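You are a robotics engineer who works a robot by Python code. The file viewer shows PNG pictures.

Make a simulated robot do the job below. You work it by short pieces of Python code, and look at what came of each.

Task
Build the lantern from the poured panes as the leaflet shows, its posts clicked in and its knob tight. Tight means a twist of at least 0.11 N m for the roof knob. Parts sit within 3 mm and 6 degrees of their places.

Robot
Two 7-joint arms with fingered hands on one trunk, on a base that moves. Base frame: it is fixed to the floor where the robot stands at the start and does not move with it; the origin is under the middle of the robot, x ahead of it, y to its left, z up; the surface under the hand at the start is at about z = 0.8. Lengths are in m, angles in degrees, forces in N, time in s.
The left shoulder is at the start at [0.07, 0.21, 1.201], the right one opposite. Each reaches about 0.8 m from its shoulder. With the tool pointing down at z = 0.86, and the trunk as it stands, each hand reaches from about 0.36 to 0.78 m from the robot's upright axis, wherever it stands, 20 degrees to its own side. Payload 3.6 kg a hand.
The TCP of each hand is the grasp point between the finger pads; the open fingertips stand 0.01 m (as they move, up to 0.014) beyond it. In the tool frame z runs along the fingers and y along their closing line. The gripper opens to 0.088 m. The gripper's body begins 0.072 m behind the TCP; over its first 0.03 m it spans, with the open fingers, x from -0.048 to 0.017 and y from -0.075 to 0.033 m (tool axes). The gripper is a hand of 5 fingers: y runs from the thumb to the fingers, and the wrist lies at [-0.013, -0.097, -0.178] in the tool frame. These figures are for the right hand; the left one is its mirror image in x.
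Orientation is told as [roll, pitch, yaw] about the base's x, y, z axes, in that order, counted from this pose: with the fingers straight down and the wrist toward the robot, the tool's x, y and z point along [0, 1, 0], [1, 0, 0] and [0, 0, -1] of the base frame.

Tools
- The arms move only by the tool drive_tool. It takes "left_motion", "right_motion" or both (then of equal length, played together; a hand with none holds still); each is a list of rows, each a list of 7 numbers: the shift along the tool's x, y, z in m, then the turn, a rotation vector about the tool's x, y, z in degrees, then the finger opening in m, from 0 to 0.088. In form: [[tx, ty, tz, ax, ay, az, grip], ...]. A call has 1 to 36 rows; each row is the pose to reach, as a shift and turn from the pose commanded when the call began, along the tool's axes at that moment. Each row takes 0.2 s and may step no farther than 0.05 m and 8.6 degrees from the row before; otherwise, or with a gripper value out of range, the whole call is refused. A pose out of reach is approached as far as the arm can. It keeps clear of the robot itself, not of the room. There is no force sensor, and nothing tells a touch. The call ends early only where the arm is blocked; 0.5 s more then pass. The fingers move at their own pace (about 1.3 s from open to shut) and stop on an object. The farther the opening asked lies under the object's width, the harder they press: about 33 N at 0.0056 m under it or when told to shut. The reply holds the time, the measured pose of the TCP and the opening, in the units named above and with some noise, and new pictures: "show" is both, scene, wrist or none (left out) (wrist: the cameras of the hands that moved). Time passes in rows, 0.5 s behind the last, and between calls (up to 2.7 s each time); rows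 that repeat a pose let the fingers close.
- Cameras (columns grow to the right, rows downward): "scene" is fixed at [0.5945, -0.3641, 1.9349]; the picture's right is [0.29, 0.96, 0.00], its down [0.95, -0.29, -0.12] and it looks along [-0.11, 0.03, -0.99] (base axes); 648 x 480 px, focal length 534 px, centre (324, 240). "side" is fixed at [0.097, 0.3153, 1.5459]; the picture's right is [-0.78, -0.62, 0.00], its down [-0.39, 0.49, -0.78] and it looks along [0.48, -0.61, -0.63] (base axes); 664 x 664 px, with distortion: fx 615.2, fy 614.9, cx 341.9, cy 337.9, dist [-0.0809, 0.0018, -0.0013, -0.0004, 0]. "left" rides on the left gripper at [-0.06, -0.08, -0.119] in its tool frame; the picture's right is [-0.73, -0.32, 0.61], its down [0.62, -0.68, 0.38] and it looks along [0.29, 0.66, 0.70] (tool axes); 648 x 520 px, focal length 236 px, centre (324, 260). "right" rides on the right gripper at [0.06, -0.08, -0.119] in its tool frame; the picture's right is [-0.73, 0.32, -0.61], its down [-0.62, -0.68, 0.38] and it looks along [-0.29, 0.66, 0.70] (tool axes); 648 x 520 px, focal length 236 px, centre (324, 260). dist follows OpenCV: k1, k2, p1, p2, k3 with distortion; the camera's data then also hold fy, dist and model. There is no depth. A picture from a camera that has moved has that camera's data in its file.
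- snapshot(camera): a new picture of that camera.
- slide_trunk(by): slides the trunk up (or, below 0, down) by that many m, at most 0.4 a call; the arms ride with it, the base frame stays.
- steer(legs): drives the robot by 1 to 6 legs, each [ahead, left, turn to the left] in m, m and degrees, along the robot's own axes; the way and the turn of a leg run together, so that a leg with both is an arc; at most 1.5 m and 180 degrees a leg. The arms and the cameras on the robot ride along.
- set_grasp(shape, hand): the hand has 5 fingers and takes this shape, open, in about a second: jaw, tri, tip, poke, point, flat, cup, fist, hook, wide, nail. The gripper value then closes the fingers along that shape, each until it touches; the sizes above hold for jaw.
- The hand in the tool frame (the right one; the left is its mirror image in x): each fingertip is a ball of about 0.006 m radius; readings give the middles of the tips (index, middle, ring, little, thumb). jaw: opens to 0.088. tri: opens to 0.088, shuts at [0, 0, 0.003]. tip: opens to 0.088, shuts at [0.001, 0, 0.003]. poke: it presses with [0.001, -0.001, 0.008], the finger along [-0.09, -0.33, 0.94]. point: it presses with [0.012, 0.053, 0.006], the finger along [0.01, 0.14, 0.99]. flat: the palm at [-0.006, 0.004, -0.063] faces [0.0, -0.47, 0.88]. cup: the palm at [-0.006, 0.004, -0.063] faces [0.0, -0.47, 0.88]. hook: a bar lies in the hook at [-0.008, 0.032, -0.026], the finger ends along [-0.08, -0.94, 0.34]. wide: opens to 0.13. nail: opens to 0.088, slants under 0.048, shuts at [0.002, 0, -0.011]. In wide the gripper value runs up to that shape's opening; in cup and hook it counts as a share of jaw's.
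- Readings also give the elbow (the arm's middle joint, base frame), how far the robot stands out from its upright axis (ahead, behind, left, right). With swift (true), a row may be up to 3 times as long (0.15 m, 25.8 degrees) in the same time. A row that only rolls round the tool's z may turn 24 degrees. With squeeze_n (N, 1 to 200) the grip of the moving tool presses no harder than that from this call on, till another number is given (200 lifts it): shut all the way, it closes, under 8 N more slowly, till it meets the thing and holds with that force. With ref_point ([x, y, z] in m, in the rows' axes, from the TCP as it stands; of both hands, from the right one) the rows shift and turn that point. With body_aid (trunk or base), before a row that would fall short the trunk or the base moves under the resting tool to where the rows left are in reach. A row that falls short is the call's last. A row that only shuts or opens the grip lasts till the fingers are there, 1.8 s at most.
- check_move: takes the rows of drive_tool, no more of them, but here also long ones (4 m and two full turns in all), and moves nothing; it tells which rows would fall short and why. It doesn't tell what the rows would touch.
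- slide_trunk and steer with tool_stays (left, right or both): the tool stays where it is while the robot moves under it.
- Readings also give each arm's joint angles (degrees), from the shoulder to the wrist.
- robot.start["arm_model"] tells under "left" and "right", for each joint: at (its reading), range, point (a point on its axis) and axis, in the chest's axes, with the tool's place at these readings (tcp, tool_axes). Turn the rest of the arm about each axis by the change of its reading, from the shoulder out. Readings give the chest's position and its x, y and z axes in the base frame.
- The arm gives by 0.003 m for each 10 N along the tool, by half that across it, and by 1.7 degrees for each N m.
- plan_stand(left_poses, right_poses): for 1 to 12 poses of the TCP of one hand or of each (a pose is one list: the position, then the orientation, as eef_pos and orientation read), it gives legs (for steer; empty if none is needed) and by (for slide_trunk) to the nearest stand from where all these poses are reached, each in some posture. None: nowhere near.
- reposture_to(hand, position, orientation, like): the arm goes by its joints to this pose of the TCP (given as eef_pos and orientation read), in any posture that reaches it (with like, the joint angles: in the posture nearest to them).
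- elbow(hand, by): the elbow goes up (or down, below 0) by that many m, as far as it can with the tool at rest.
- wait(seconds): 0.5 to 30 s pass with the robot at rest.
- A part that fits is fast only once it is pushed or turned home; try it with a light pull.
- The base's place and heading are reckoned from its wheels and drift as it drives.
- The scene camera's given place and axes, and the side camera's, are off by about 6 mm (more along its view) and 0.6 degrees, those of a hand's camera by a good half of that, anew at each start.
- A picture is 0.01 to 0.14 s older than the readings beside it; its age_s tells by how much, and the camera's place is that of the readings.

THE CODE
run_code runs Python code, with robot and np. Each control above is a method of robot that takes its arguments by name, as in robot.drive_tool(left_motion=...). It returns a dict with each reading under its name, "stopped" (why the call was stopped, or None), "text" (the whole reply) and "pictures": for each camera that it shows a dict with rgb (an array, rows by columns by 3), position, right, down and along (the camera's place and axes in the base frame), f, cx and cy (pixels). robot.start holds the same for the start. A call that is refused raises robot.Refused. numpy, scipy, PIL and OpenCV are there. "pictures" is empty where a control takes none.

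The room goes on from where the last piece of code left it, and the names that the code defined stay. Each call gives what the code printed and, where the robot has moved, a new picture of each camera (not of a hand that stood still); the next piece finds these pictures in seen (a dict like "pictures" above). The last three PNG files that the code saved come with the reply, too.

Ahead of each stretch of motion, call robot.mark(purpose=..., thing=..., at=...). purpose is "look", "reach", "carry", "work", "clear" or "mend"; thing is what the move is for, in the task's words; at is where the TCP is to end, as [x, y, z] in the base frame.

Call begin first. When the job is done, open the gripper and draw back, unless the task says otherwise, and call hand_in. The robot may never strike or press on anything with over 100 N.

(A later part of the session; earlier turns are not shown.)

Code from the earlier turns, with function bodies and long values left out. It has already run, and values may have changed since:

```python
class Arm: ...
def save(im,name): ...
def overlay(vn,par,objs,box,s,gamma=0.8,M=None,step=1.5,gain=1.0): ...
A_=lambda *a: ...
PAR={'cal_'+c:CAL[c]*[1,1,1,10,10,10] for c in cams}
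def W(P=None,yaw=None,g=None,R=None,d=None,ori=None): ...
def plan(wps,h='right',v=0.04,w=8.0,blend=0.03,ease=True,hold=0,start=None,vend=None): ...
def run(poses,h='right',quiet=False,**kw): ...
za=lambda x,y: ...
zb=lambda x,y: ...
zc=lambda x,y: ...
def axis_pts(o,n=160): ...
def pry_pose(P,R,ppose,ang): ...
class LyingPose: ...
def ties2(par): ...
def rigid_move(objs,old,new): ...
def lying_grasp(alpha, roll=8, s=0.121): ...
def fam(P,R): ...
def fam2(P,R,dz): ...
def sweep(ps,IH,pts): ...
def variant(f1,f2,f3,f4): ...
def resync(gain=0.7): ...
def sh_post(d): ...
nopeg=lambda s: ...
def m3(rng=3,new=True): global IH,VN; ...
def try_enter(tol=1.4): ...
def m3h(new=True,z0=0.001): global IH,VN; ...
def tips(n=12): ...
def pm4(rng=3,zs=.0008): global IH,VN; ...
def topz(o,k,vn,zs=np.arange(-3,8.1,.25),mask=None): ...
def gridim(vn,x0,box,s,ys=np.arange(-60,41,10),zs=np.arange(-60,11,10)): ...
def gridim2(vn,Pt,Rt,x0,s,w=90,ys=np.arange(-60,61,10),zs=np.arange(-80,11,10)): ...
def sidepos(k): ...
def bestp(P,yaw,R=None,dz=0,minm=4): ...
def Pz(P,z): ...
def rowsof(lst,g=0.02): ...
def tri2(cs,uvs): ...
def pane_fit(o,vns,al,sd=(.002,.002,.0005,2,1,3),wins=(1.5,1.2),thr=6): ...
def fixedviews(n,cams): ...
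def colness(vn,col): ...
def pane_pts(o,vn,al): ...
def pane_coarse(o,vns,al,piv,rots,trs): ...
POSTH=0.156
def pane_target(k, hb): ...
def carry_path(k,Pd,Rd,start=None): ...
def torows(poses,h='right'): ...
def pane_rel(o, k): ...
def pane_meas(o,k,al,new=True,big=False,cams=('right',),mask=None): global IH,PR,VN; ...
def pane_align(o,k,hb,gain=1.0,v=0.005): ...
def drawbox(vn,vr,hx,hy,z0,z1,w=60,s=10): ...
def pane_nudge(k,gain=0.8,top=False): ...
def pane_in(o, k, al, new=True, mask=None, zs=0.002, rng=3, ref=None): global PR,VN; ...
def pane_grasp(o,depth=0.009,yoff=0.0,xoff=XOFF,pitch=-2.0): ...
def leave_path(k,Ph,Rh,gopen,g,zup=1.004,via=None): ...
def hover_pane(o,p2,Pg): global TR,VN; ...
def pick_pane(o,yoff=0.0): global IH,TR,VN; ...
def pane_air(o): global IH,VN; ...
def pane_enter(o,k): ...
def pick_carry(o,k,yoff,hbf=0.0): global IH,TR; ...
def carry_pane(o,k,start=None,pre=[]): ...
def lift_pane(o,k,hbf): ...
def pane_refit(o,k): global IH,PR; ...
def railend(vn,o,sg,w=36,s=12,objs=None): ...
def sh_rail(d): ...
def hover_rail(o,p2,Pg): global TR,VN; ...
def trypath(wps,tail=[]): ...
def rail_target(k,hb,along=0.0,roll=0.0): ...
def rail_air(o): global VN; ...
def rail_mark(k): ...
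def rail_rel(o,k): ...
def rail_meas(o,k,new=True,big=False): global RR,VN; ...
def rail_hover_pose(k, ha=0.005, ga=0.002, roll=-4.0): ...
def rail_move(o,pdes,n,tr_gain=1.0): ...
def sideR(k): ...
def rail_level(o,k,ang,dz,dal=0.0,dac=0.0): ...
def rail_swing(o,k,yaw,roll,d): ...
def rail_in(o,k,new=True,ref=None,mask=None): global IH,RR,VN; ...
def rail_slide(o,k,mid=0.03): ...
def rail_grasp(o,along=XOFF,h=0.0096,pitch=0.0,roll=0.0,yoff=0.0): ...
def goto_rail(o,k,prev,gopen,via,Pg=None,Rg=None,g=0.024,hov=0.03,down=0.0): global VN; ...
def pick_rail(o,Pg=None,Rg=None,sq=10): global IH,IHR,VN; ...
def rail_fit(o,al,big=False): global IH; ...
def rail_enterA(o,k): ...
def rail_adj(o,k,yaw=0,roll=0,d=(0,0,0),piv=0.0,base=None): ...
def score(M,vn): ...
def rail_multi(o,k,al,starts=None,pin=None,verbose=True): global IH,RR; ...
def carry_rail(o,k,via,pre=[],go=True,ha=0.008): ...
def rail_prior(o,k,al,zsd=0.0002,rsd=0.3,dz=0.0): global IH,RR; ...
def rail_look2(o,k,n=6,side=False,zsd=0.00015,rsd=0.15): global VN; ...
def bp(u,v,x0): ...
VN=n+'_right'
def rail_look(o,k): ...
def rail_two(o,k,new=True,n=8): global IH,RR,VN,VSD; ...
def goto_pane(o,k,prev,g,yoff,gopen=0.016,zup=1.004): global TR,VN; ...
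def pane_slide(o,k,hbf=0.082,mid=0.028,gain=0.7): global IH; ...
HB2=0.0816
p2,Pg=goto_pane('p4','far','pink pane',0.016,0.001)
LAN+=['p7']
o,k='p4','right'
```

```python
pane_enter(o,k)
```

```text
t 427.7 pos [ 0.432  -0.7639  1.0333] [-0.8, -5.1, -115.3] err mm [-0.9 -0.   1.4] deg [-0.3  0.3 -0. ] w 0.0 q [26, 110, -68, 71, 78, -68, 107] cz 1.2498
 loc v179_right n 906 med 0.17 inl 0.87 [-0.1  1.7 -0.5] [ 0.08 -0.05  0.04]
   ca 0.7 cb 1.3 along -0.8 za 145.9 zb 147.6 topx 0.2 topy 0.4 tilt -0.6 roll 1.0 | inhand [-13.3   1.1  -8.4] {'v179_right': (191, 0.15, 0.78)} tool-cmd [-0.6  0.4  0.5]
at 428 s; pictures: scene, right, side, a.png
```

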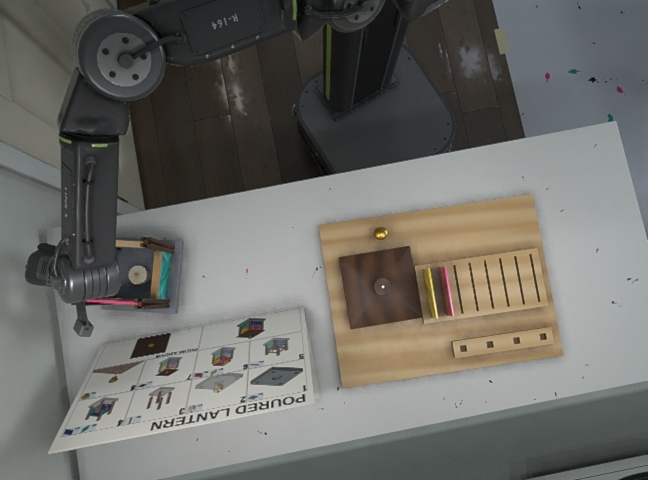

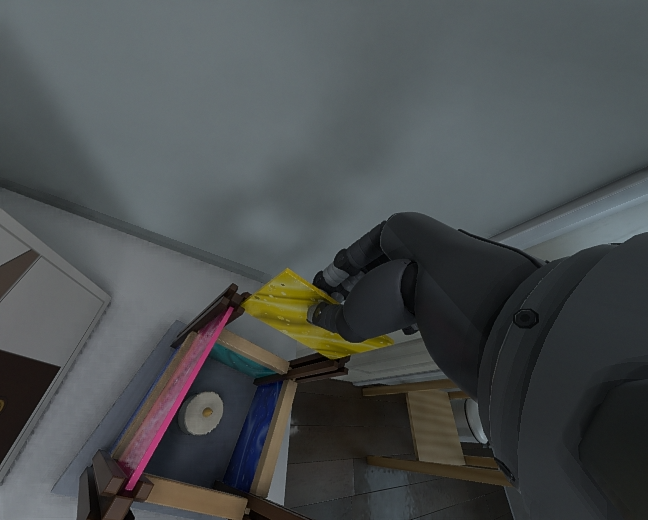

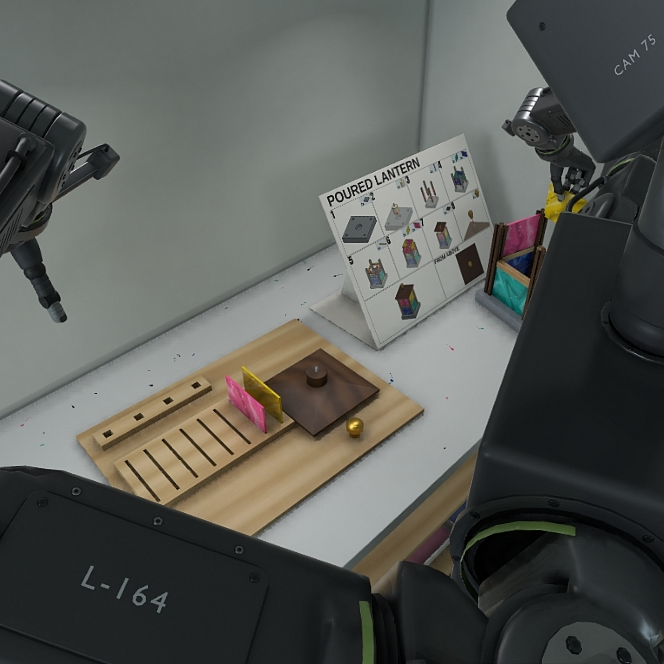

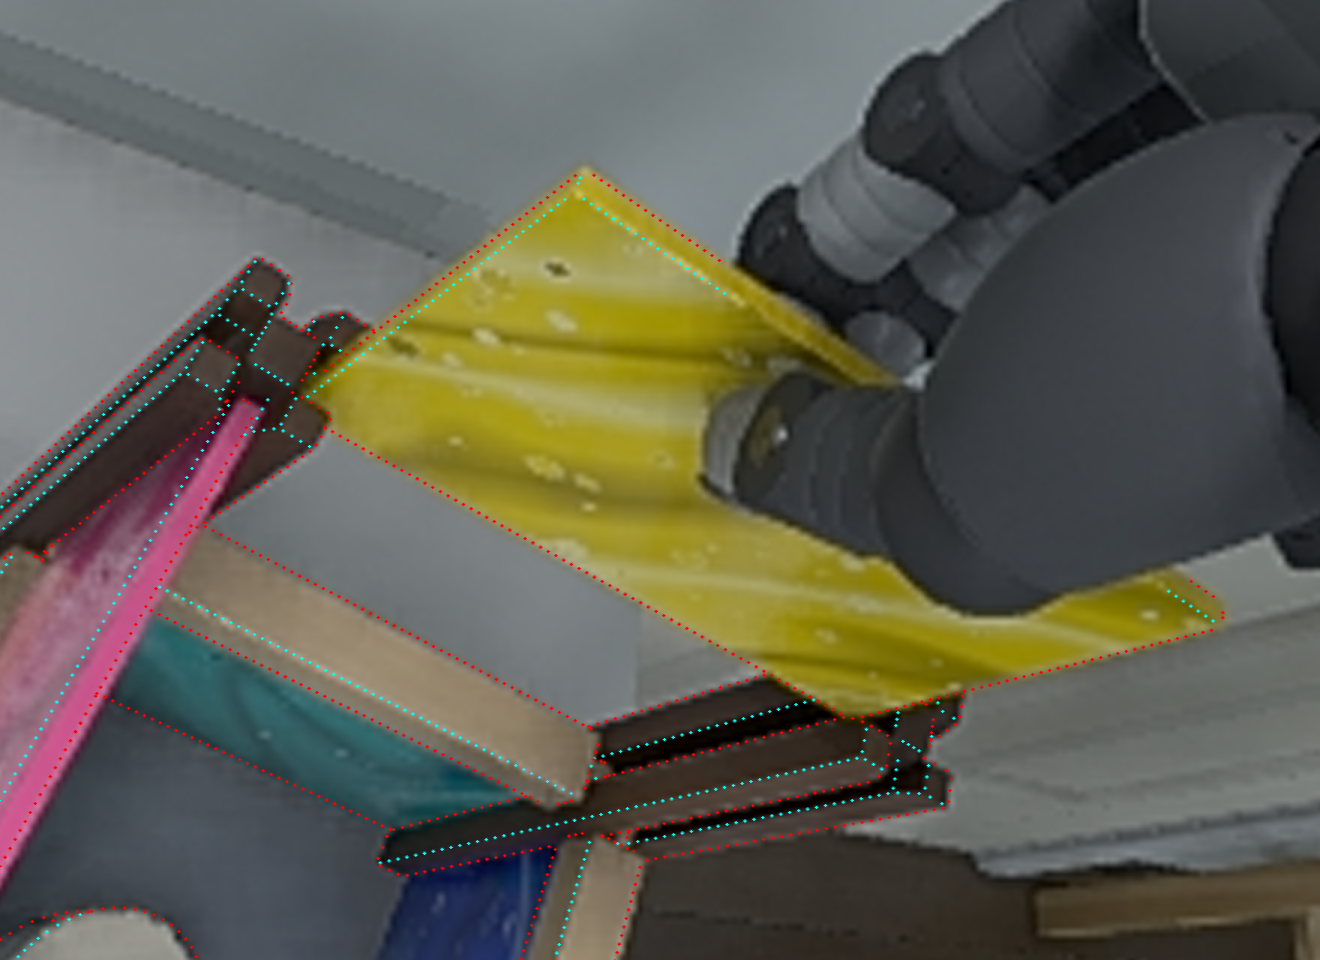

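```python
pane_slide(o,k,gain=0.5)
```

```text
t 429.1 pos [ 0.4319 -0.7635  1.006 ] [-0.7, -5.0, -115.4] err mm [-0.9  0.2  2.1] deg [-0.3  0.2 -0.1] w 0.0 q [26, 108, -70, 70, 77, -65, 110] cz 1.2498
 loc v180_right n 900 med 0.16 inl 0.88 [ 1.3  1.5 -0.6] [-0.02 -0.   -0.14]
  in ca -0.2 cb 0.3 along -1.0 za 122.7 zb 122.3 topx -0.0 topy -1.3 tilt -0.1 roll -0.3 | by hand 120.1 {'v180_right': (135, 0.13, 0.9)} tool-cmd [-0.8  1.   1.9]
t 431.1 pos [ 0.4318 -0.7669  0.9661] [-0.7, -5.1, -115.4] err mm [-1.  -3.2  3.5] deg [-0.4  0.2 -0.1] w 0.0 q [25, 103, -72, 67, 76, -62, 112] cz 1.2505
 loc v181_right n 967 med 0.13 inl 0.92 [ 0.9  2.2 -0.5] [ 0.15 -0.13 -0.04]
  in ca 0.3 cb 0.4 along -2.1 za 81.9 zb 82.7 topx 0.1 topy -1.5 tilt -0.2 roll 0.5 | by hand 80.1 {'v181_right': (98, 0.08, 0.85)} tool-cmd [-1.5 -0.3  3.1]
at 431 s; pictures: scene, right, side, a.png
```

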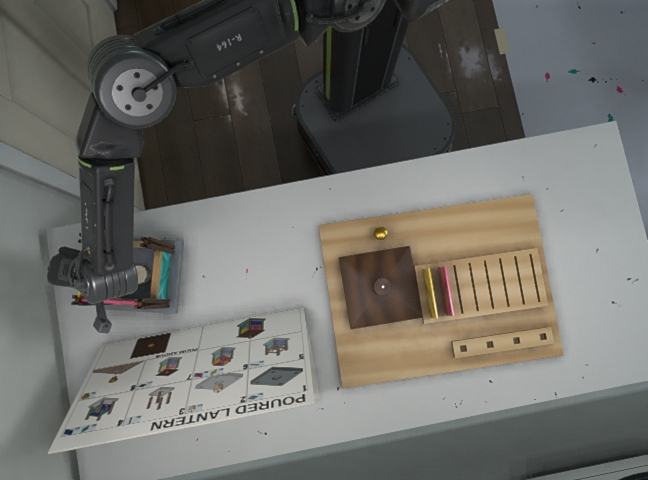

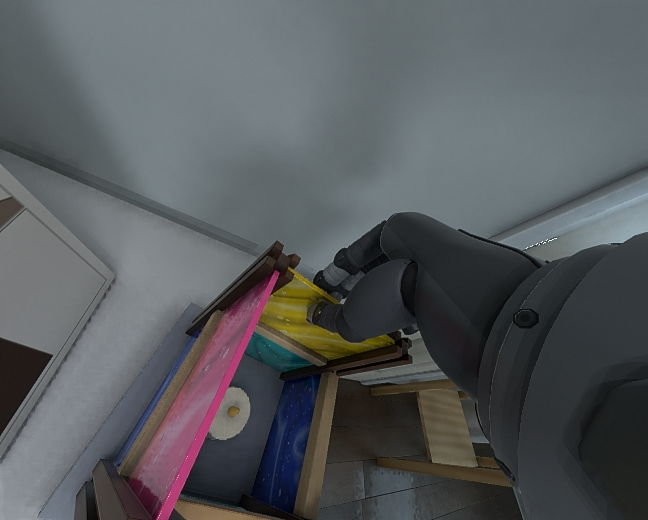

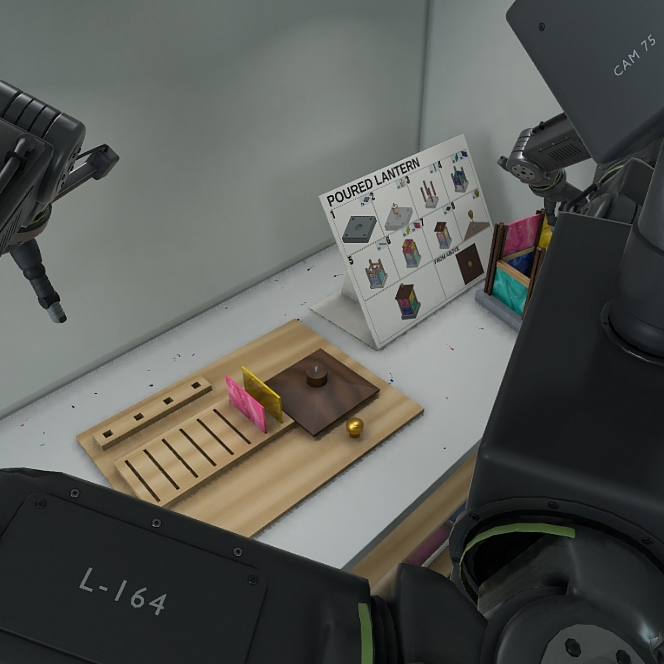

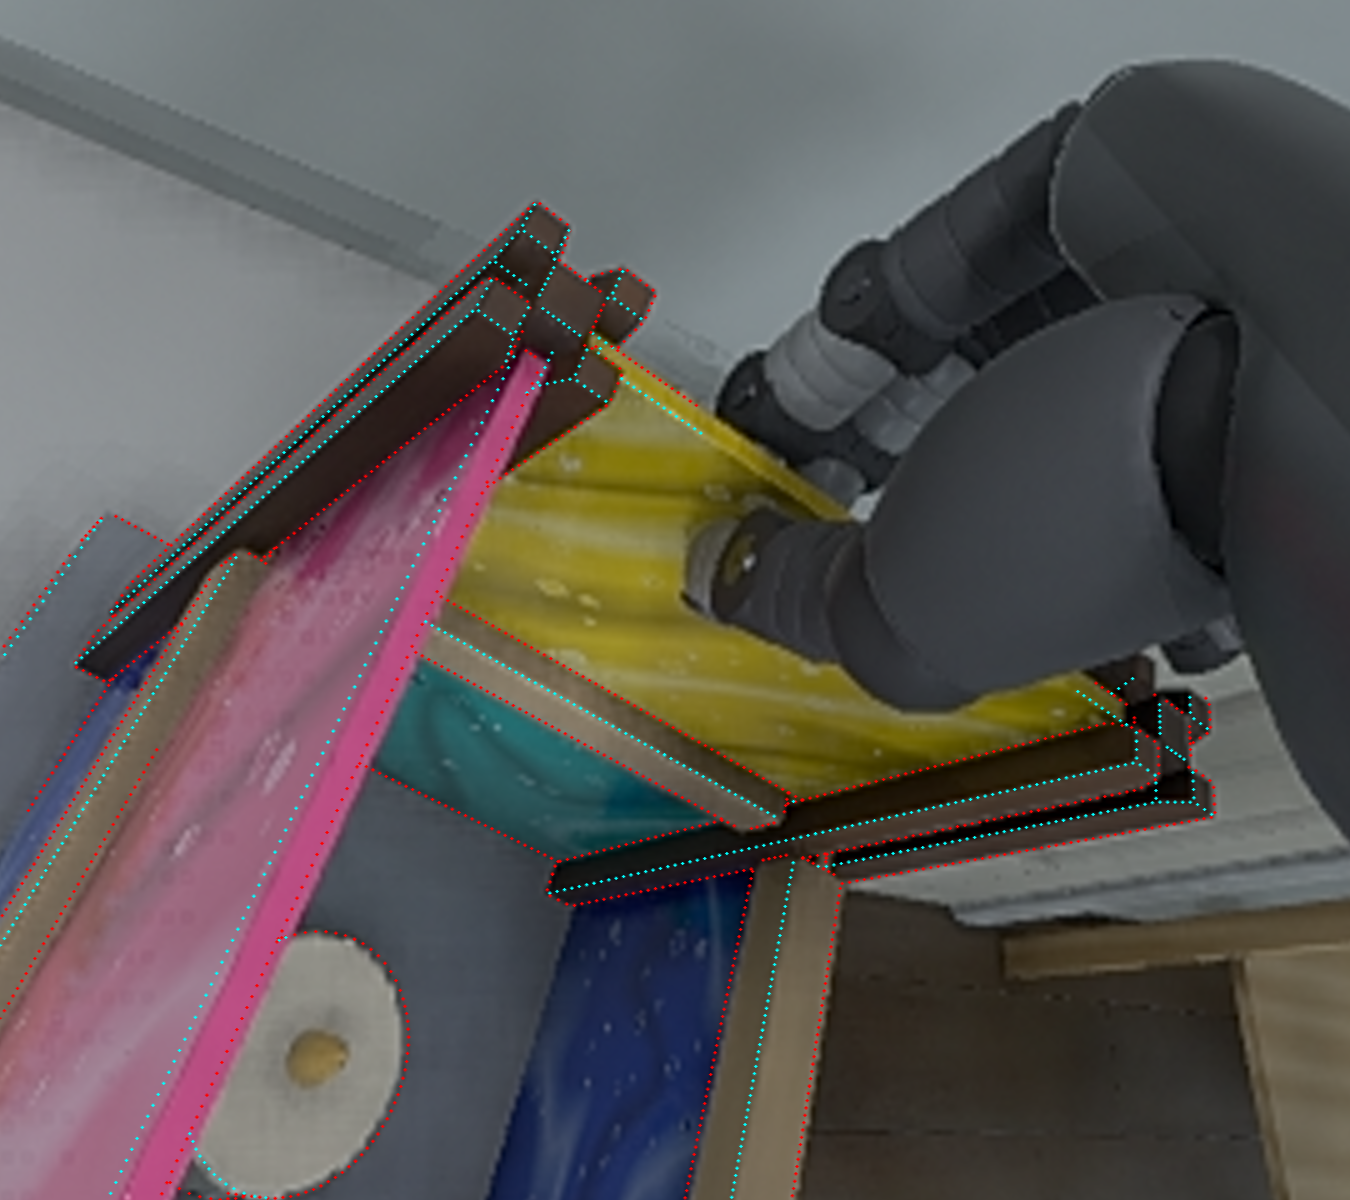

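```python
run(plan([W(d=sideR(k)@A_(0,0.0013,0.0008))],v=0.002,ease=False))
p2,Pg=goto_pane('p2','right','yellow pane',0.014,0.001)
pane_in('p4','right',LAN,new=False,ref=HB2)
PAR['p4']=pane_target('right',HB2); LAN+=['p4']
save(overlay(VN,PAR,LAN,(100,220,440,520),4),'a.png')
```

```text
t 431.4 pos [ 0.4318 -0.7669  0.9661] [-0.7, -5.1, -115.4] err mm [-2.2 -2.8  2.7] deg [-0.4  0.2 -0.1] w 0.0 q [25, 103, -72, 67, 76, -62, 112] cz 1.2505
3 28 every row is in reach
t 433.5 pos [ 0.4312 -0.7656  1.0056] [-0.8, -5.0, -115.2] err mm [-2.8 -1.5  1.6] deg [-0.3  0.2  0.1] w 0.0154 q [26, 108, -70, 70, 77, -65, 109] cz 1.2508
 loc v182_right n 820 med 0.14 inl 0.89 [1.9 1.6 0.5] [ 0.09 -0.02 -0.07]
  in ca 0.3 cb 0.3 along -0.2 za 82.6 zb 82.9 topx 0.0 topy -0.0 tilt -0.2 roll 0.1 | by hand 81.6 {'v182_right': (119, 0.08, 0.92)} tool-cmd [-2.6 -1.   1.2]
at 434 s; pictures: scene, right, side, a.png
```

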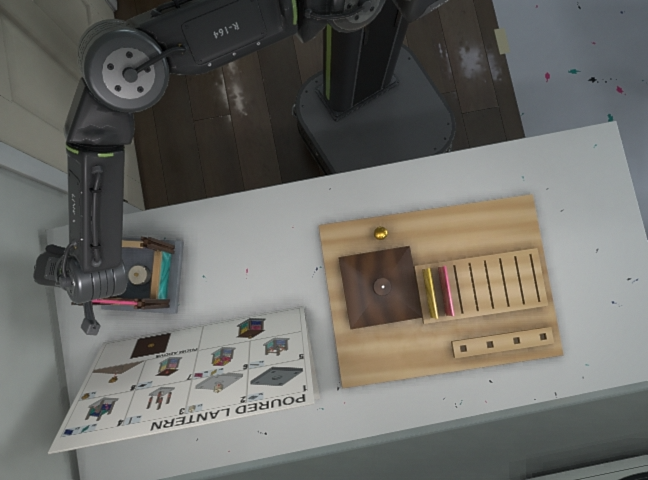

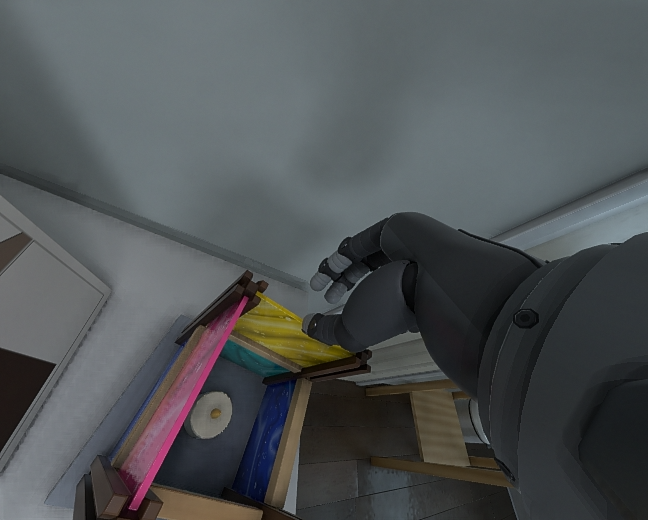

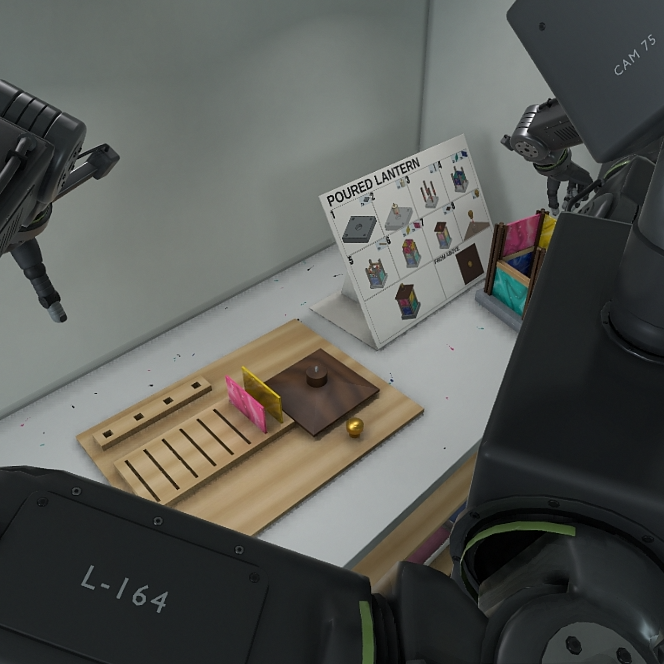

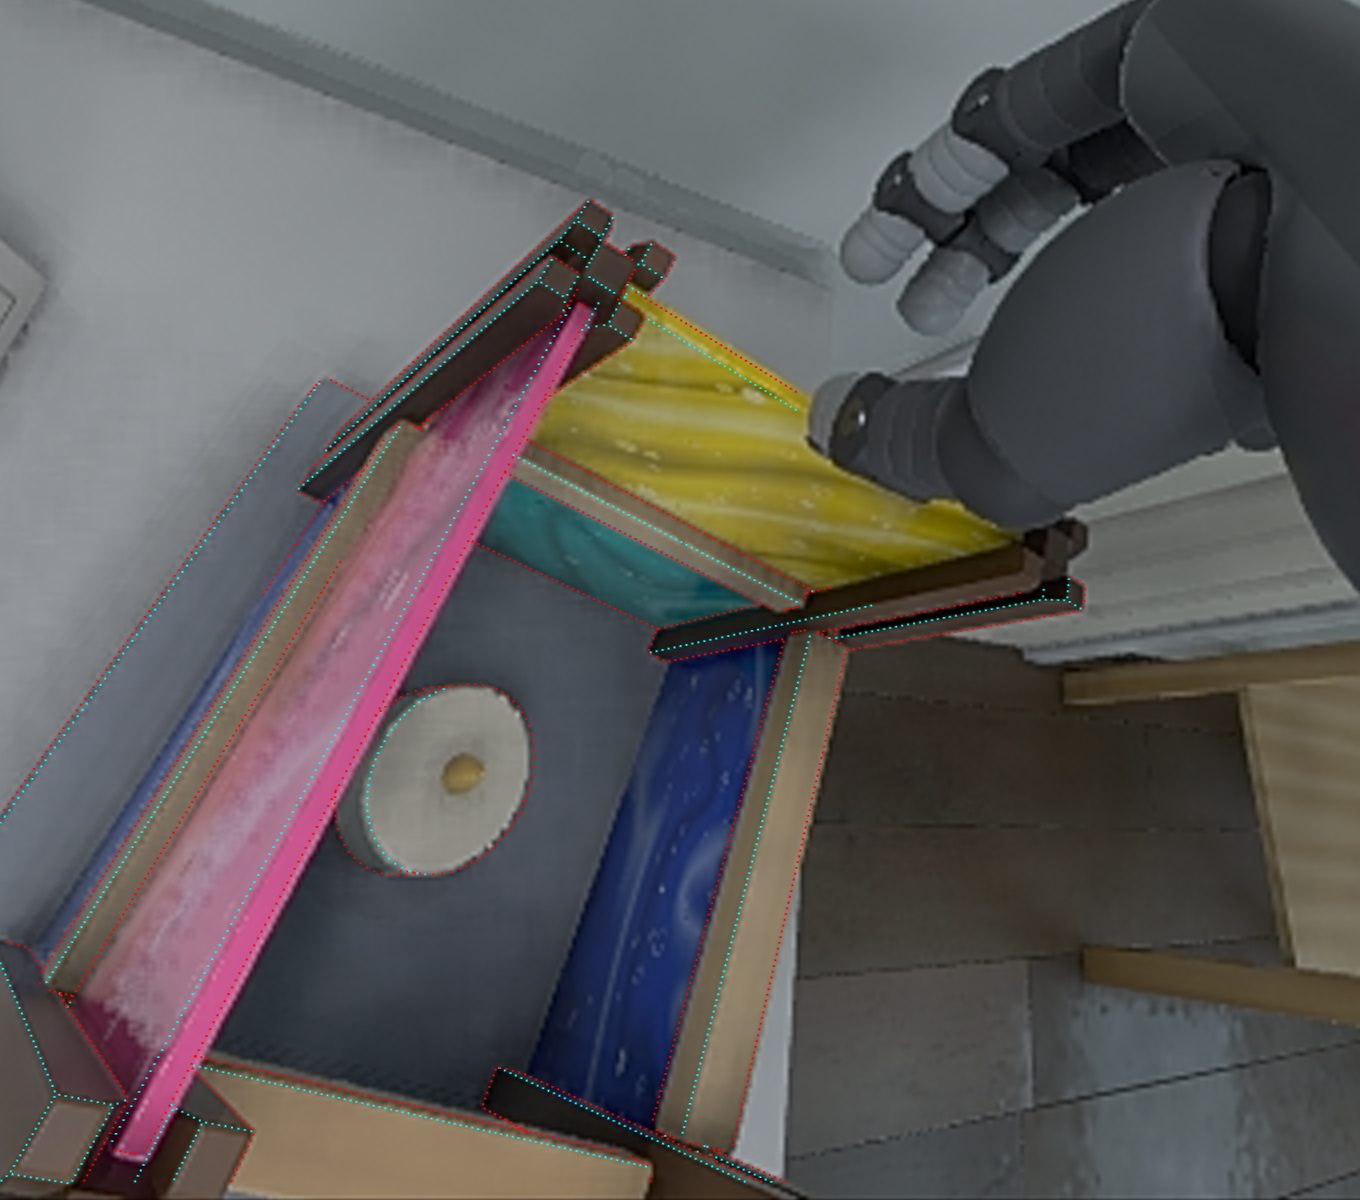

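```python
hover_pane('p2',p2,Pg)
```

```text
t 439.7 pos [ 0.6363 -0.1177  0.8938] [0.3, -2.1, 81.5] err mm [-0.2  2.8  1.2] deg [ 0.1  0.3 -0. ] w 0.0147 q [37, 50, -45, 88, 87, -60, -49] cz 1.2512
 loc v183_right n 778 med 0.14 inl 0.88 [ 0.1 -1.4  0. ] [ 0.02 -0.03 -0.01]
  p2 [ 0.6507 -0.1234  0.8776 82.0217 -0.0287  0.0426] shift [ 0.6  0.1 -0.1] {'v183_right': (108, 0.11, 0.93)} tool-cmd [-0.5  2.7  1.2]
at 440 s; pictures: scene, right, side, a.png
```

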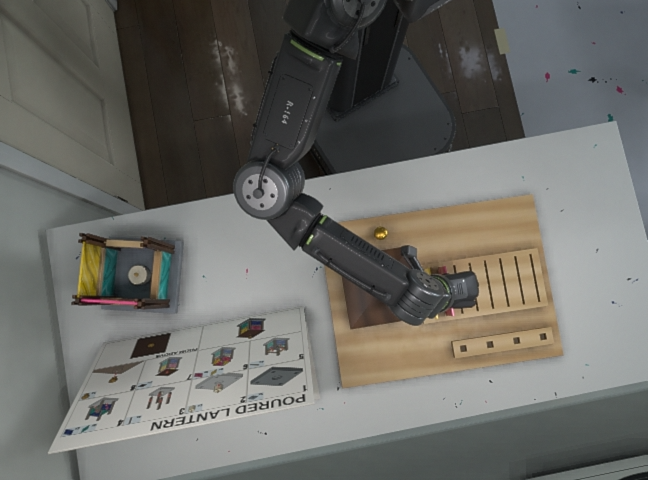

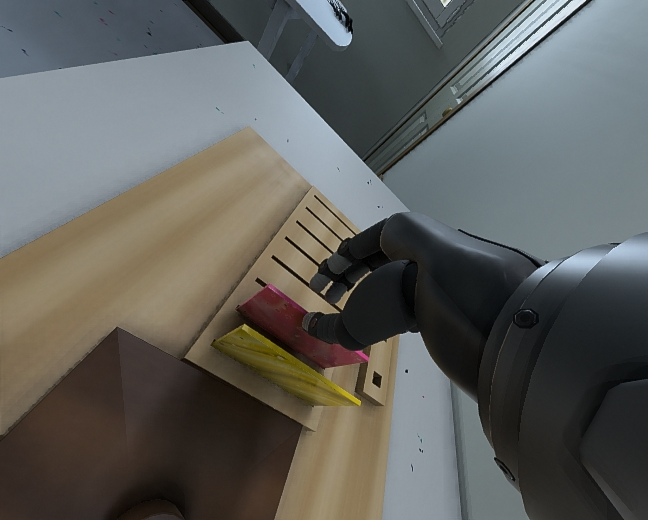

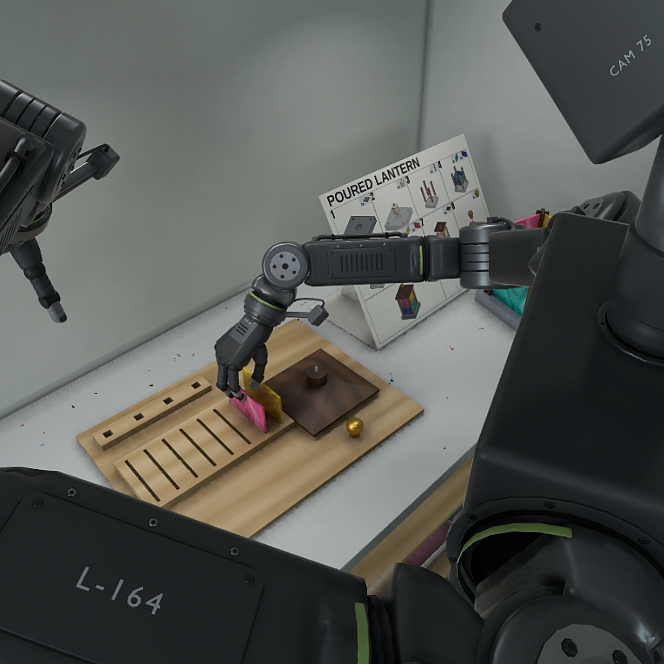

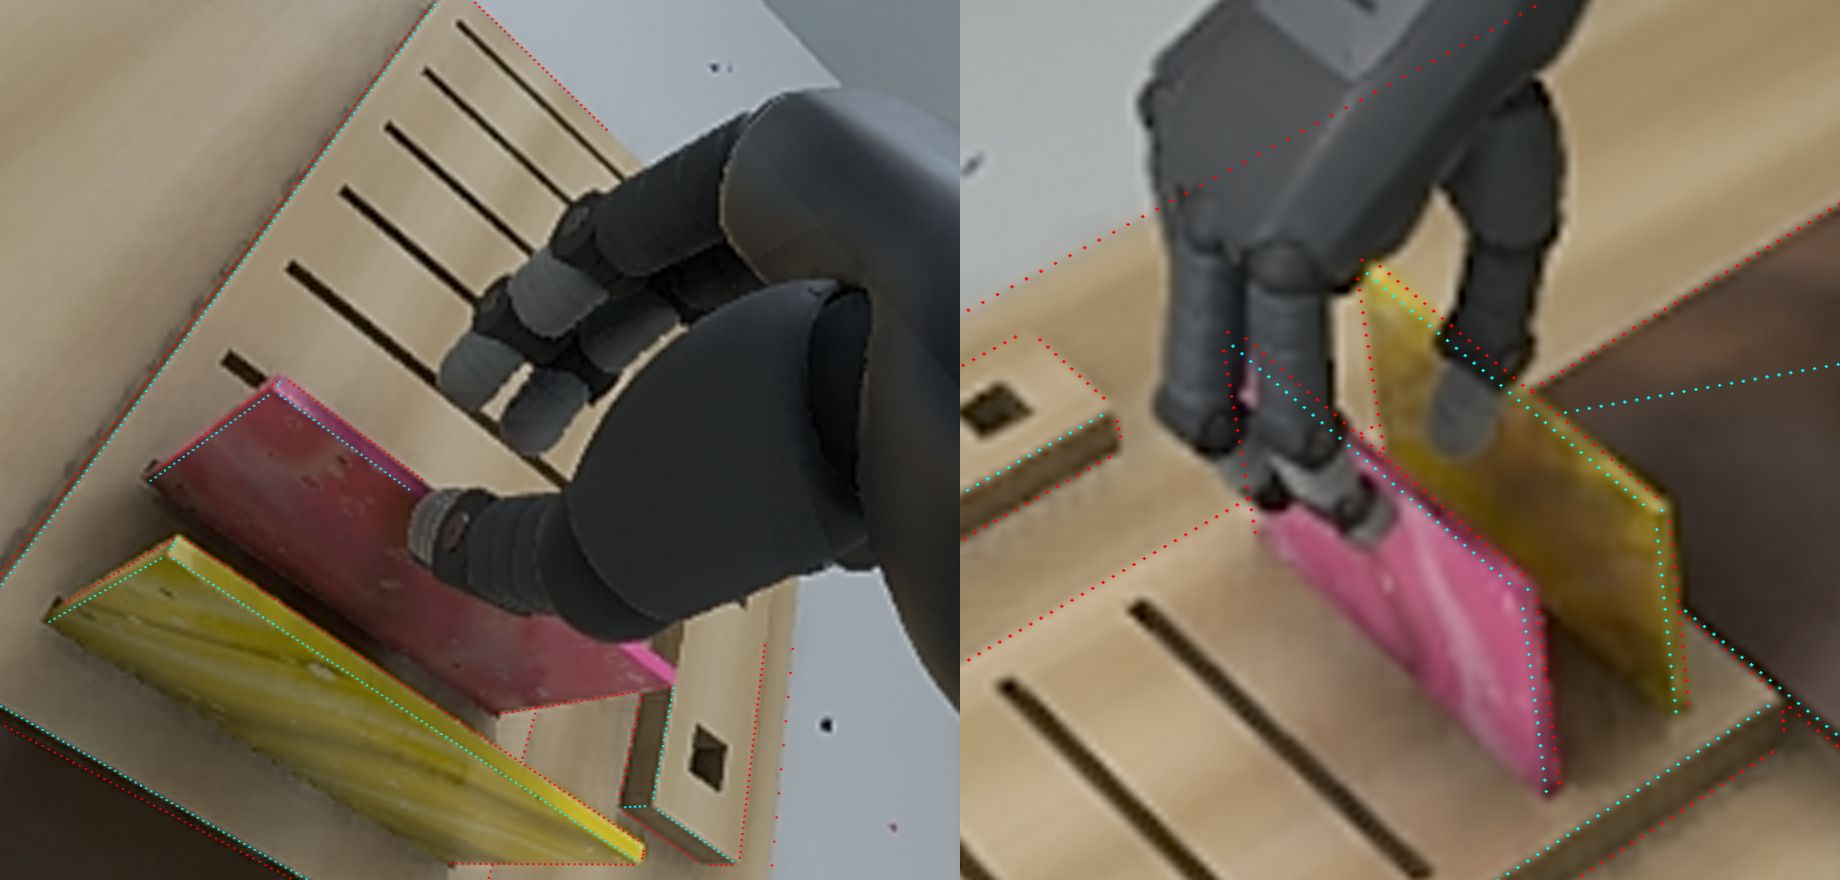

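```python
o,k='p2','near'; PAR[o][3]=81.7
pick_carry(o,k,0.002,hbf=0.082)
```

```text
t 441.9 pos [ 0.6378 -0.1211  0.8675] [-0.2, -2.0, 81.5] err mm [ 0.6 -1.7 -1.1] deg [-0.  -0.2 -0.2] w 0.0 q [35, 48, -45, 85, 87, -58, -53] cz 1.2512
 loc v184_right n 781 med 0.15 inl 0.92 [1.7 0.  1.5] [ 0.03 -0.12 -0.04]
  p2 [ 0.6513 -0.124   0.8775 81.8588 -0.1953  0.0893] inhand [-14.    0.  -10.4] {'v184_right': (124, 0.09, 0.96)} tool-cmd [ 0.4 -2.2 -1.4]
25 every row is in reach
t 447.5 pos [ 0.3897 -0.6737  1.0448] [-1.0, -5.9, -19.6] err mm [-2.3  0.7 -1.3] deg [-0.1  0.1 -0.1] w 0.0 q [72, 140, -99, 98, 116, -26, -21] cz 1.2538
 loc v185_right n 1031 med 0.15 inl 0.92 [-1.1  0.3 -0.5] [ 0.13 -0.17 -0.07]
   ca -4.7 cb 2.3 along 0.7 za 160.6 zb 161.5 topx -2.5 topy 1.2 tilt -1.1 roll 0.5 | inhand [-13.2   0.8 -11. ] {'v185_right': (201, 0.09, 0.99)} tool-cmd [-2.1  1.1 -2. ]
elbow [0.0512, -0.4832, 1.3163]
at 448 s; pictures: scene, right, side, a.png, b.png
```

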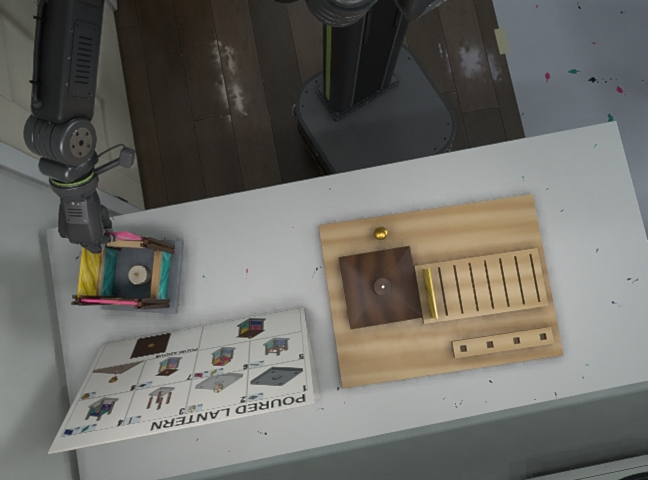

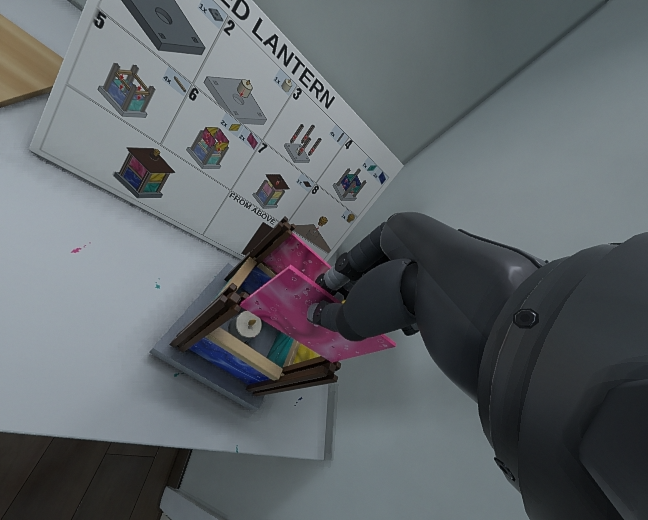

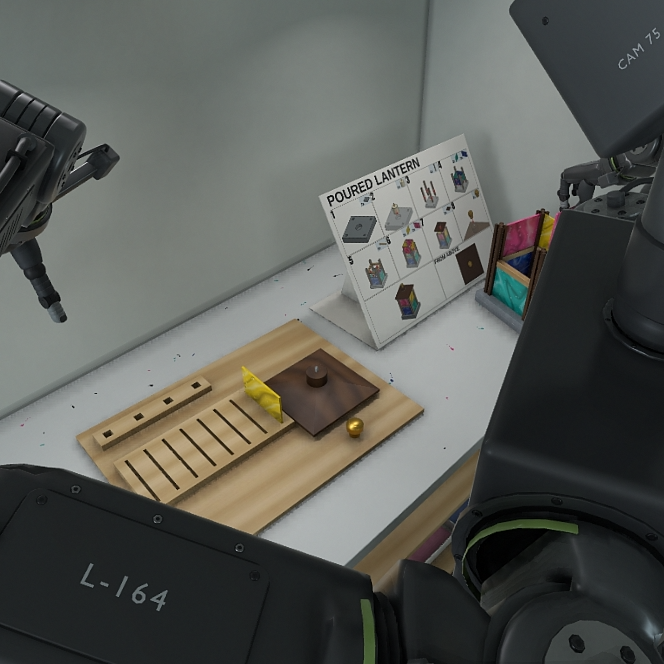

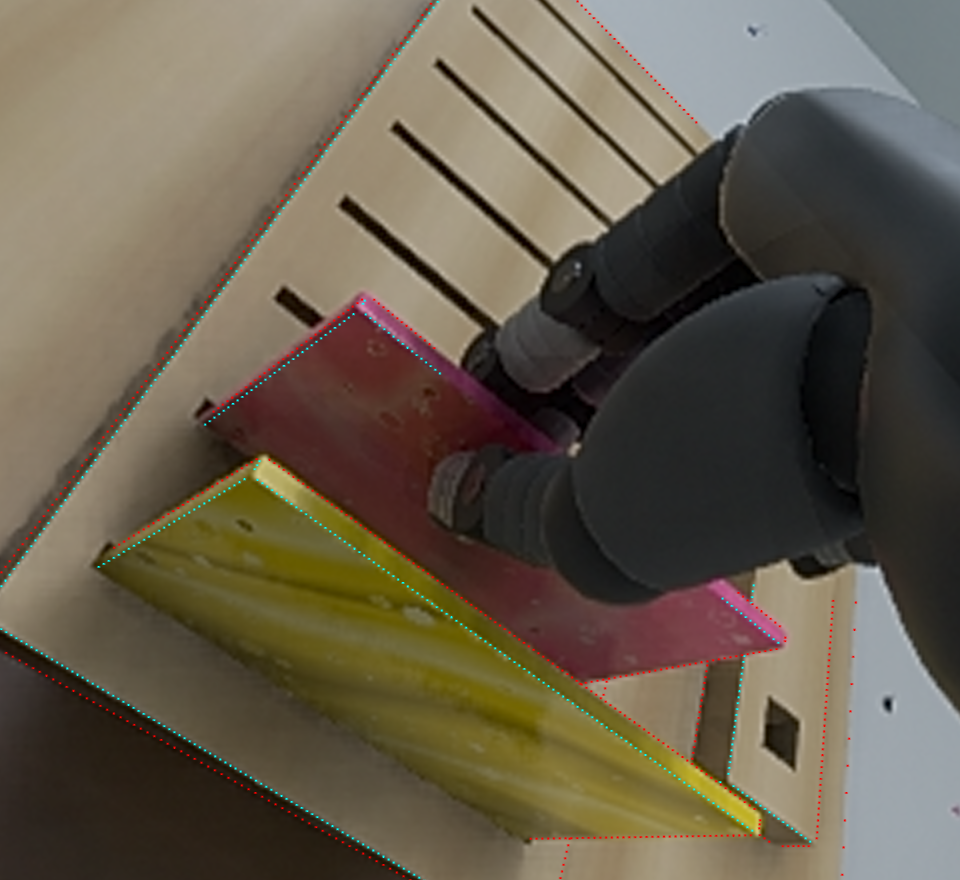

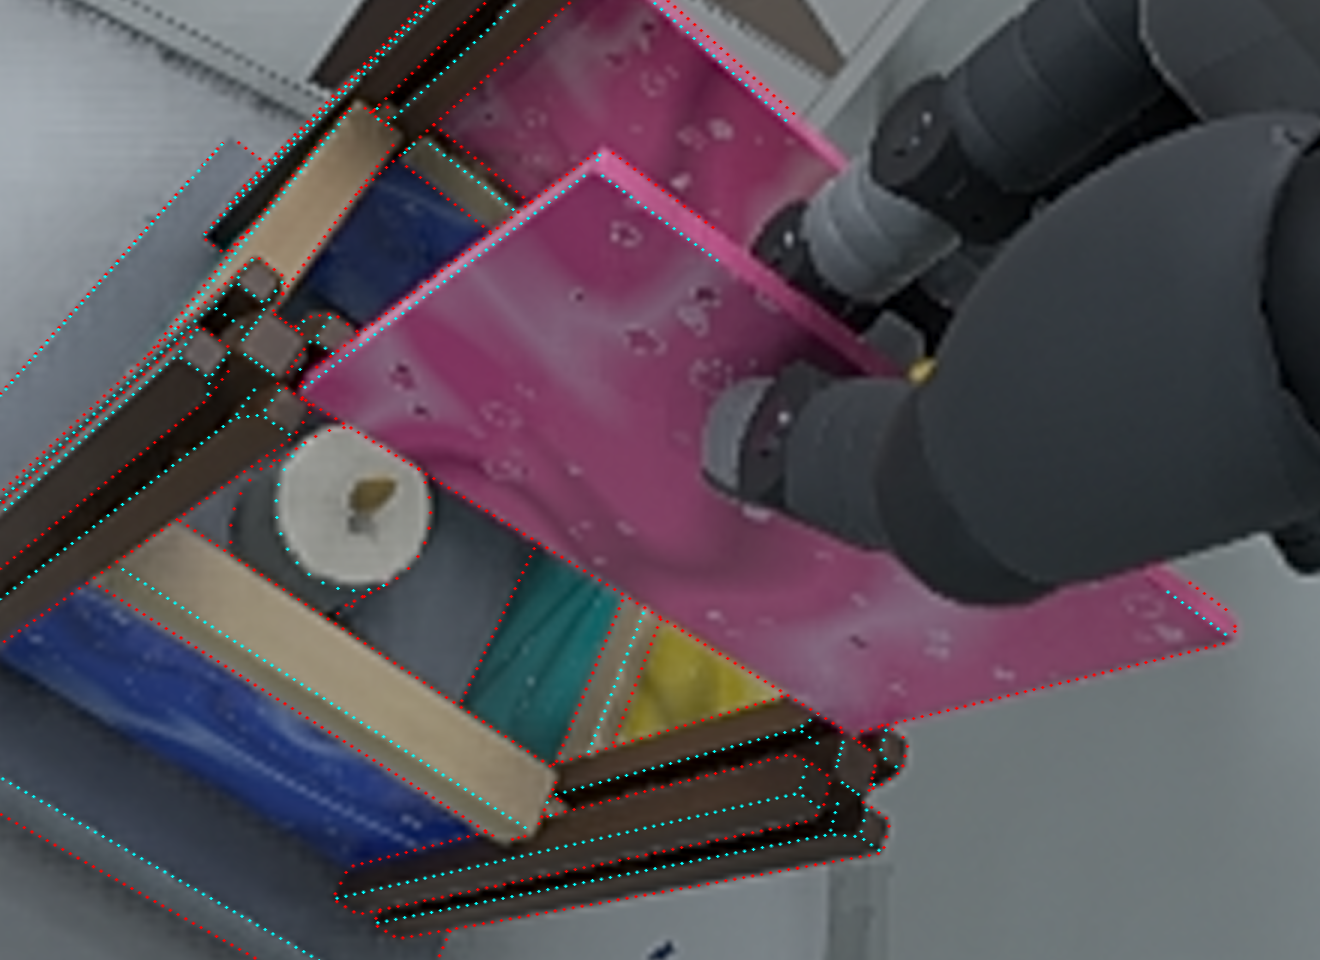

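```python
pane_enter(o,k)
```

```text
t 448.4 pos [ 0.3931 -0.6772  1.0424] [-0.5, -5.1, -23.5] err mm [-1.5 -0.4 -1.7] deg [-0.1 -0.2  0.1] w 0.0 q [68, 138, -98, 98, 114, -24, -14] cz 1.2538
 loc v186_right n 1063 med 0.16 inl 0.91 [-0.3  0.9 -0.6] [ 0.21 -0.06 -0.09]
   ca 1.0 cb 1.4 along -1.4 za 160.6 zb 160.5 topx 1.0 topy -1.5 tilt -0.2 roll -0.1 | inhand [-13.1   0.7 -11. ] {'v186_right': (203, 0.1, 0.99)} tool-cmd [-1.7 -0.5 -0.5]
t 449.7 pos [ 0.393  -0.6774  1.0312] [-0.4, -5.2, -23.5] err mm [-1.2 -1.9  1. ] deg [-0.1 -0.3  0.1] w 0.0 q [69, 137, -100, 97, 114, -22, -14] cz 1.2538
 loc v187_right n 1112 med 0.15 inl 0.91 [ 0.4 -0.4  0.1] [ 0.08 -0.04 -0.11]
   ca 1.0 cb 0.6 along -0.6 za 147.6 zb 145.2 topx 1.8 topy -2.4 tilt 0.8 roll -1.4 | inhand [-13.7   1.2 -10.1] {'v187_right': (201, 0.12, 0.99)} tool-cmd [-1.  -2.1  0.2]
at 450 s; pictures: scene, right, side, a.png
```

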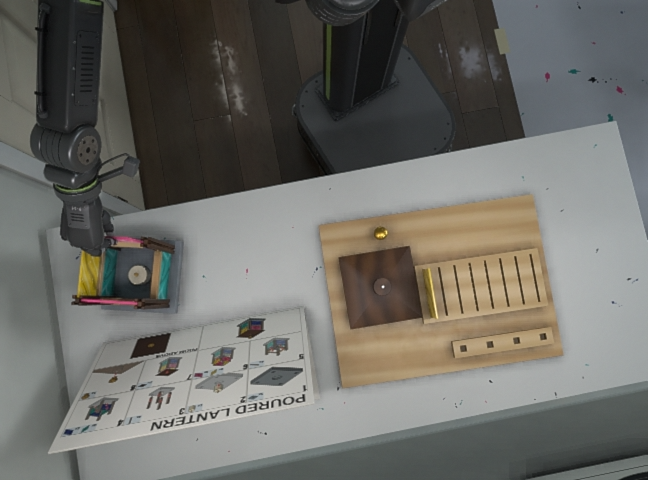

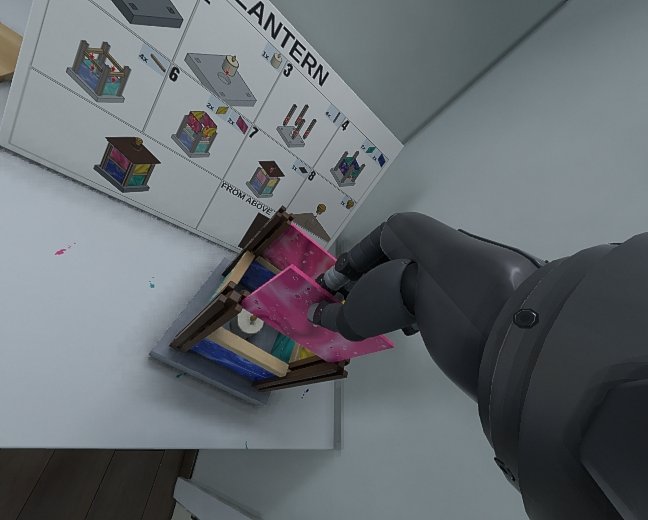

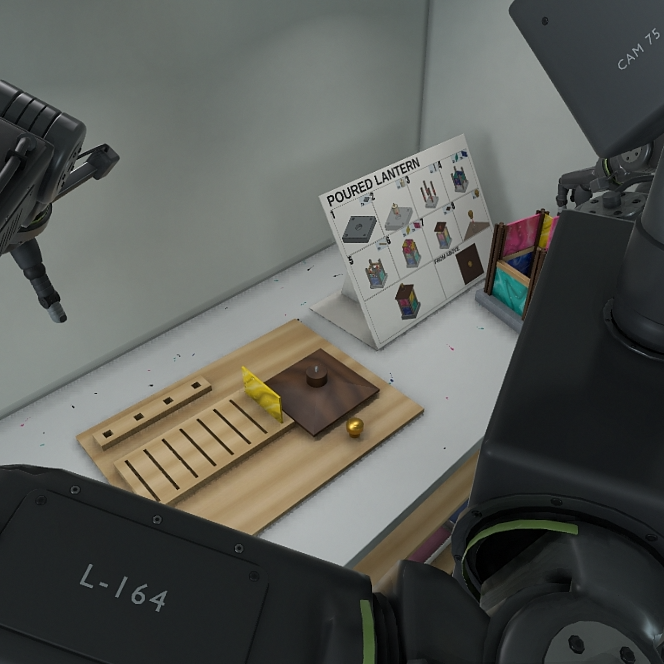

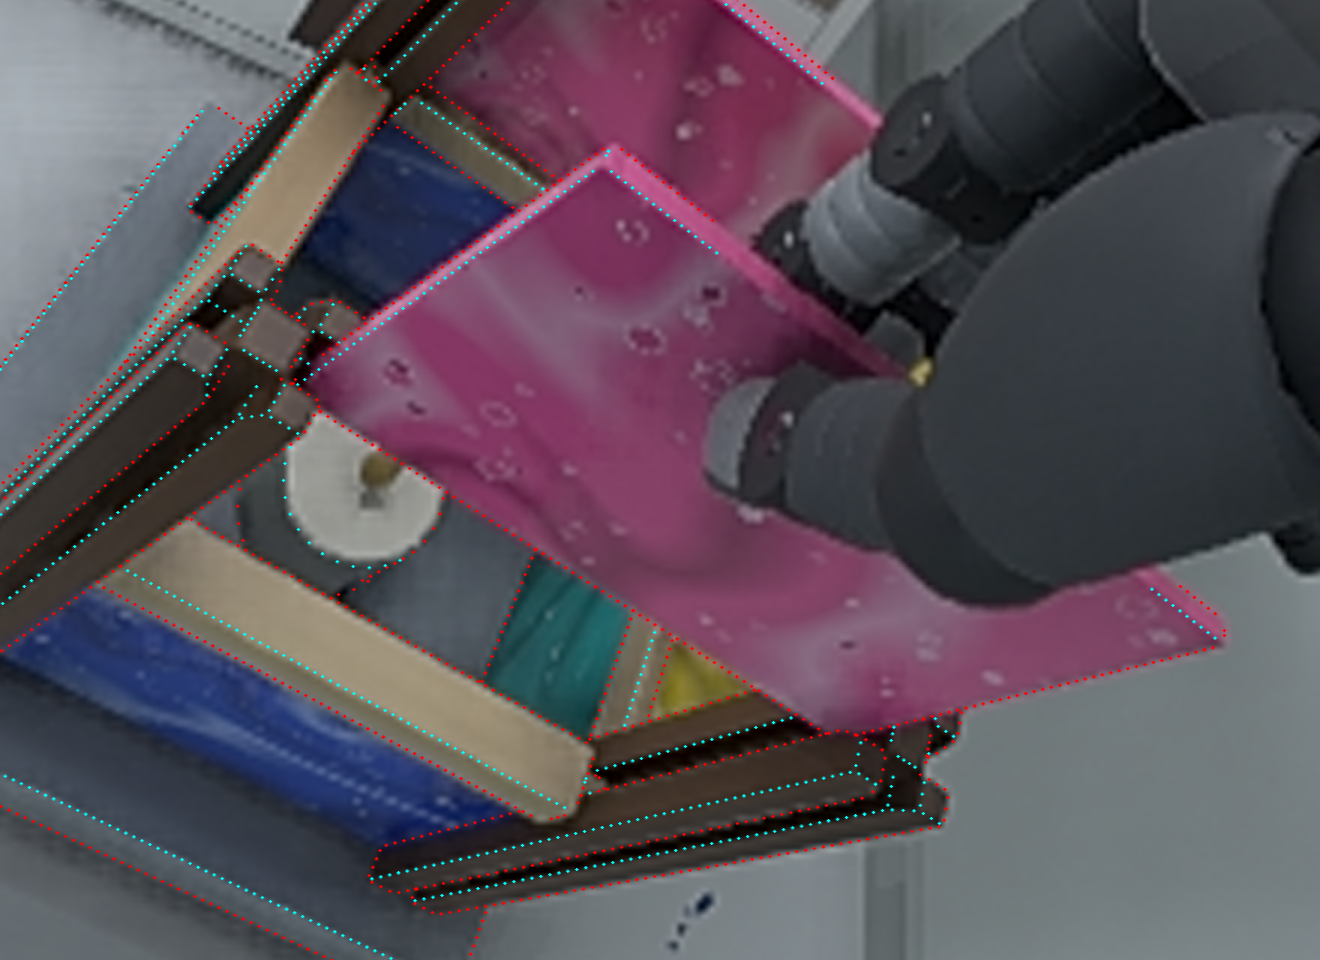

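```python
pane_slide(o,k,gain=0.75)
```

```text
t 451.2 pos [ 0.393  -0.6749  1.0016] [-0.4, -5.2, -23.5] err mm [-0.5 -1.5 -0.6] deg [-0.1 -0.3  0.1] w 0.0 q [71, 136, -106, 97, 112, -18, -14] cz 1.2538
 loc v188_right n 1135 med 0.14 inl 0.93 [-0.9  0.3 -0.7] [ 0.08 -0.03 -0.05]
  in ca 0.5 cb -0.3 along -0.4 za 116.7 zb 118.1 topx -0.4 topy 0.7 tilt -0.4 roll 0.9 | by hand 117.0 {'v188_right': (138, 0.14, 0.96)} tool-cmd [-1.6 -2.  -1.2]
t 452.9 pos [ 0.3932 -0.6755  0.9658] [-0.4, -5.2, -23.5] err mm [-0.3 -2.1 -0.2] deg [-0.1 -0.3  0.1] w 0.0 q [74, 133, -112, 95, 112, -14, -15] cz 1.2538
 loc v189_right n 1358 med 0.14 inl 0.95 [-0.4  1.3 -0.8] [ 0.09 -0.1  -0.03]
  in ca 0.3 cb 0.3 along 1.0 za 82.8 zb 83.3 topx 0.0 topy 1.4 tilt -0.2 roll 0.3 | by hand 81.6 {'v189_right': (109, 0.06, 0.97)} tool-cmd [-0.4 -2.  -0.4]
at 453 s; pictures: scene, right, side, a.png
```

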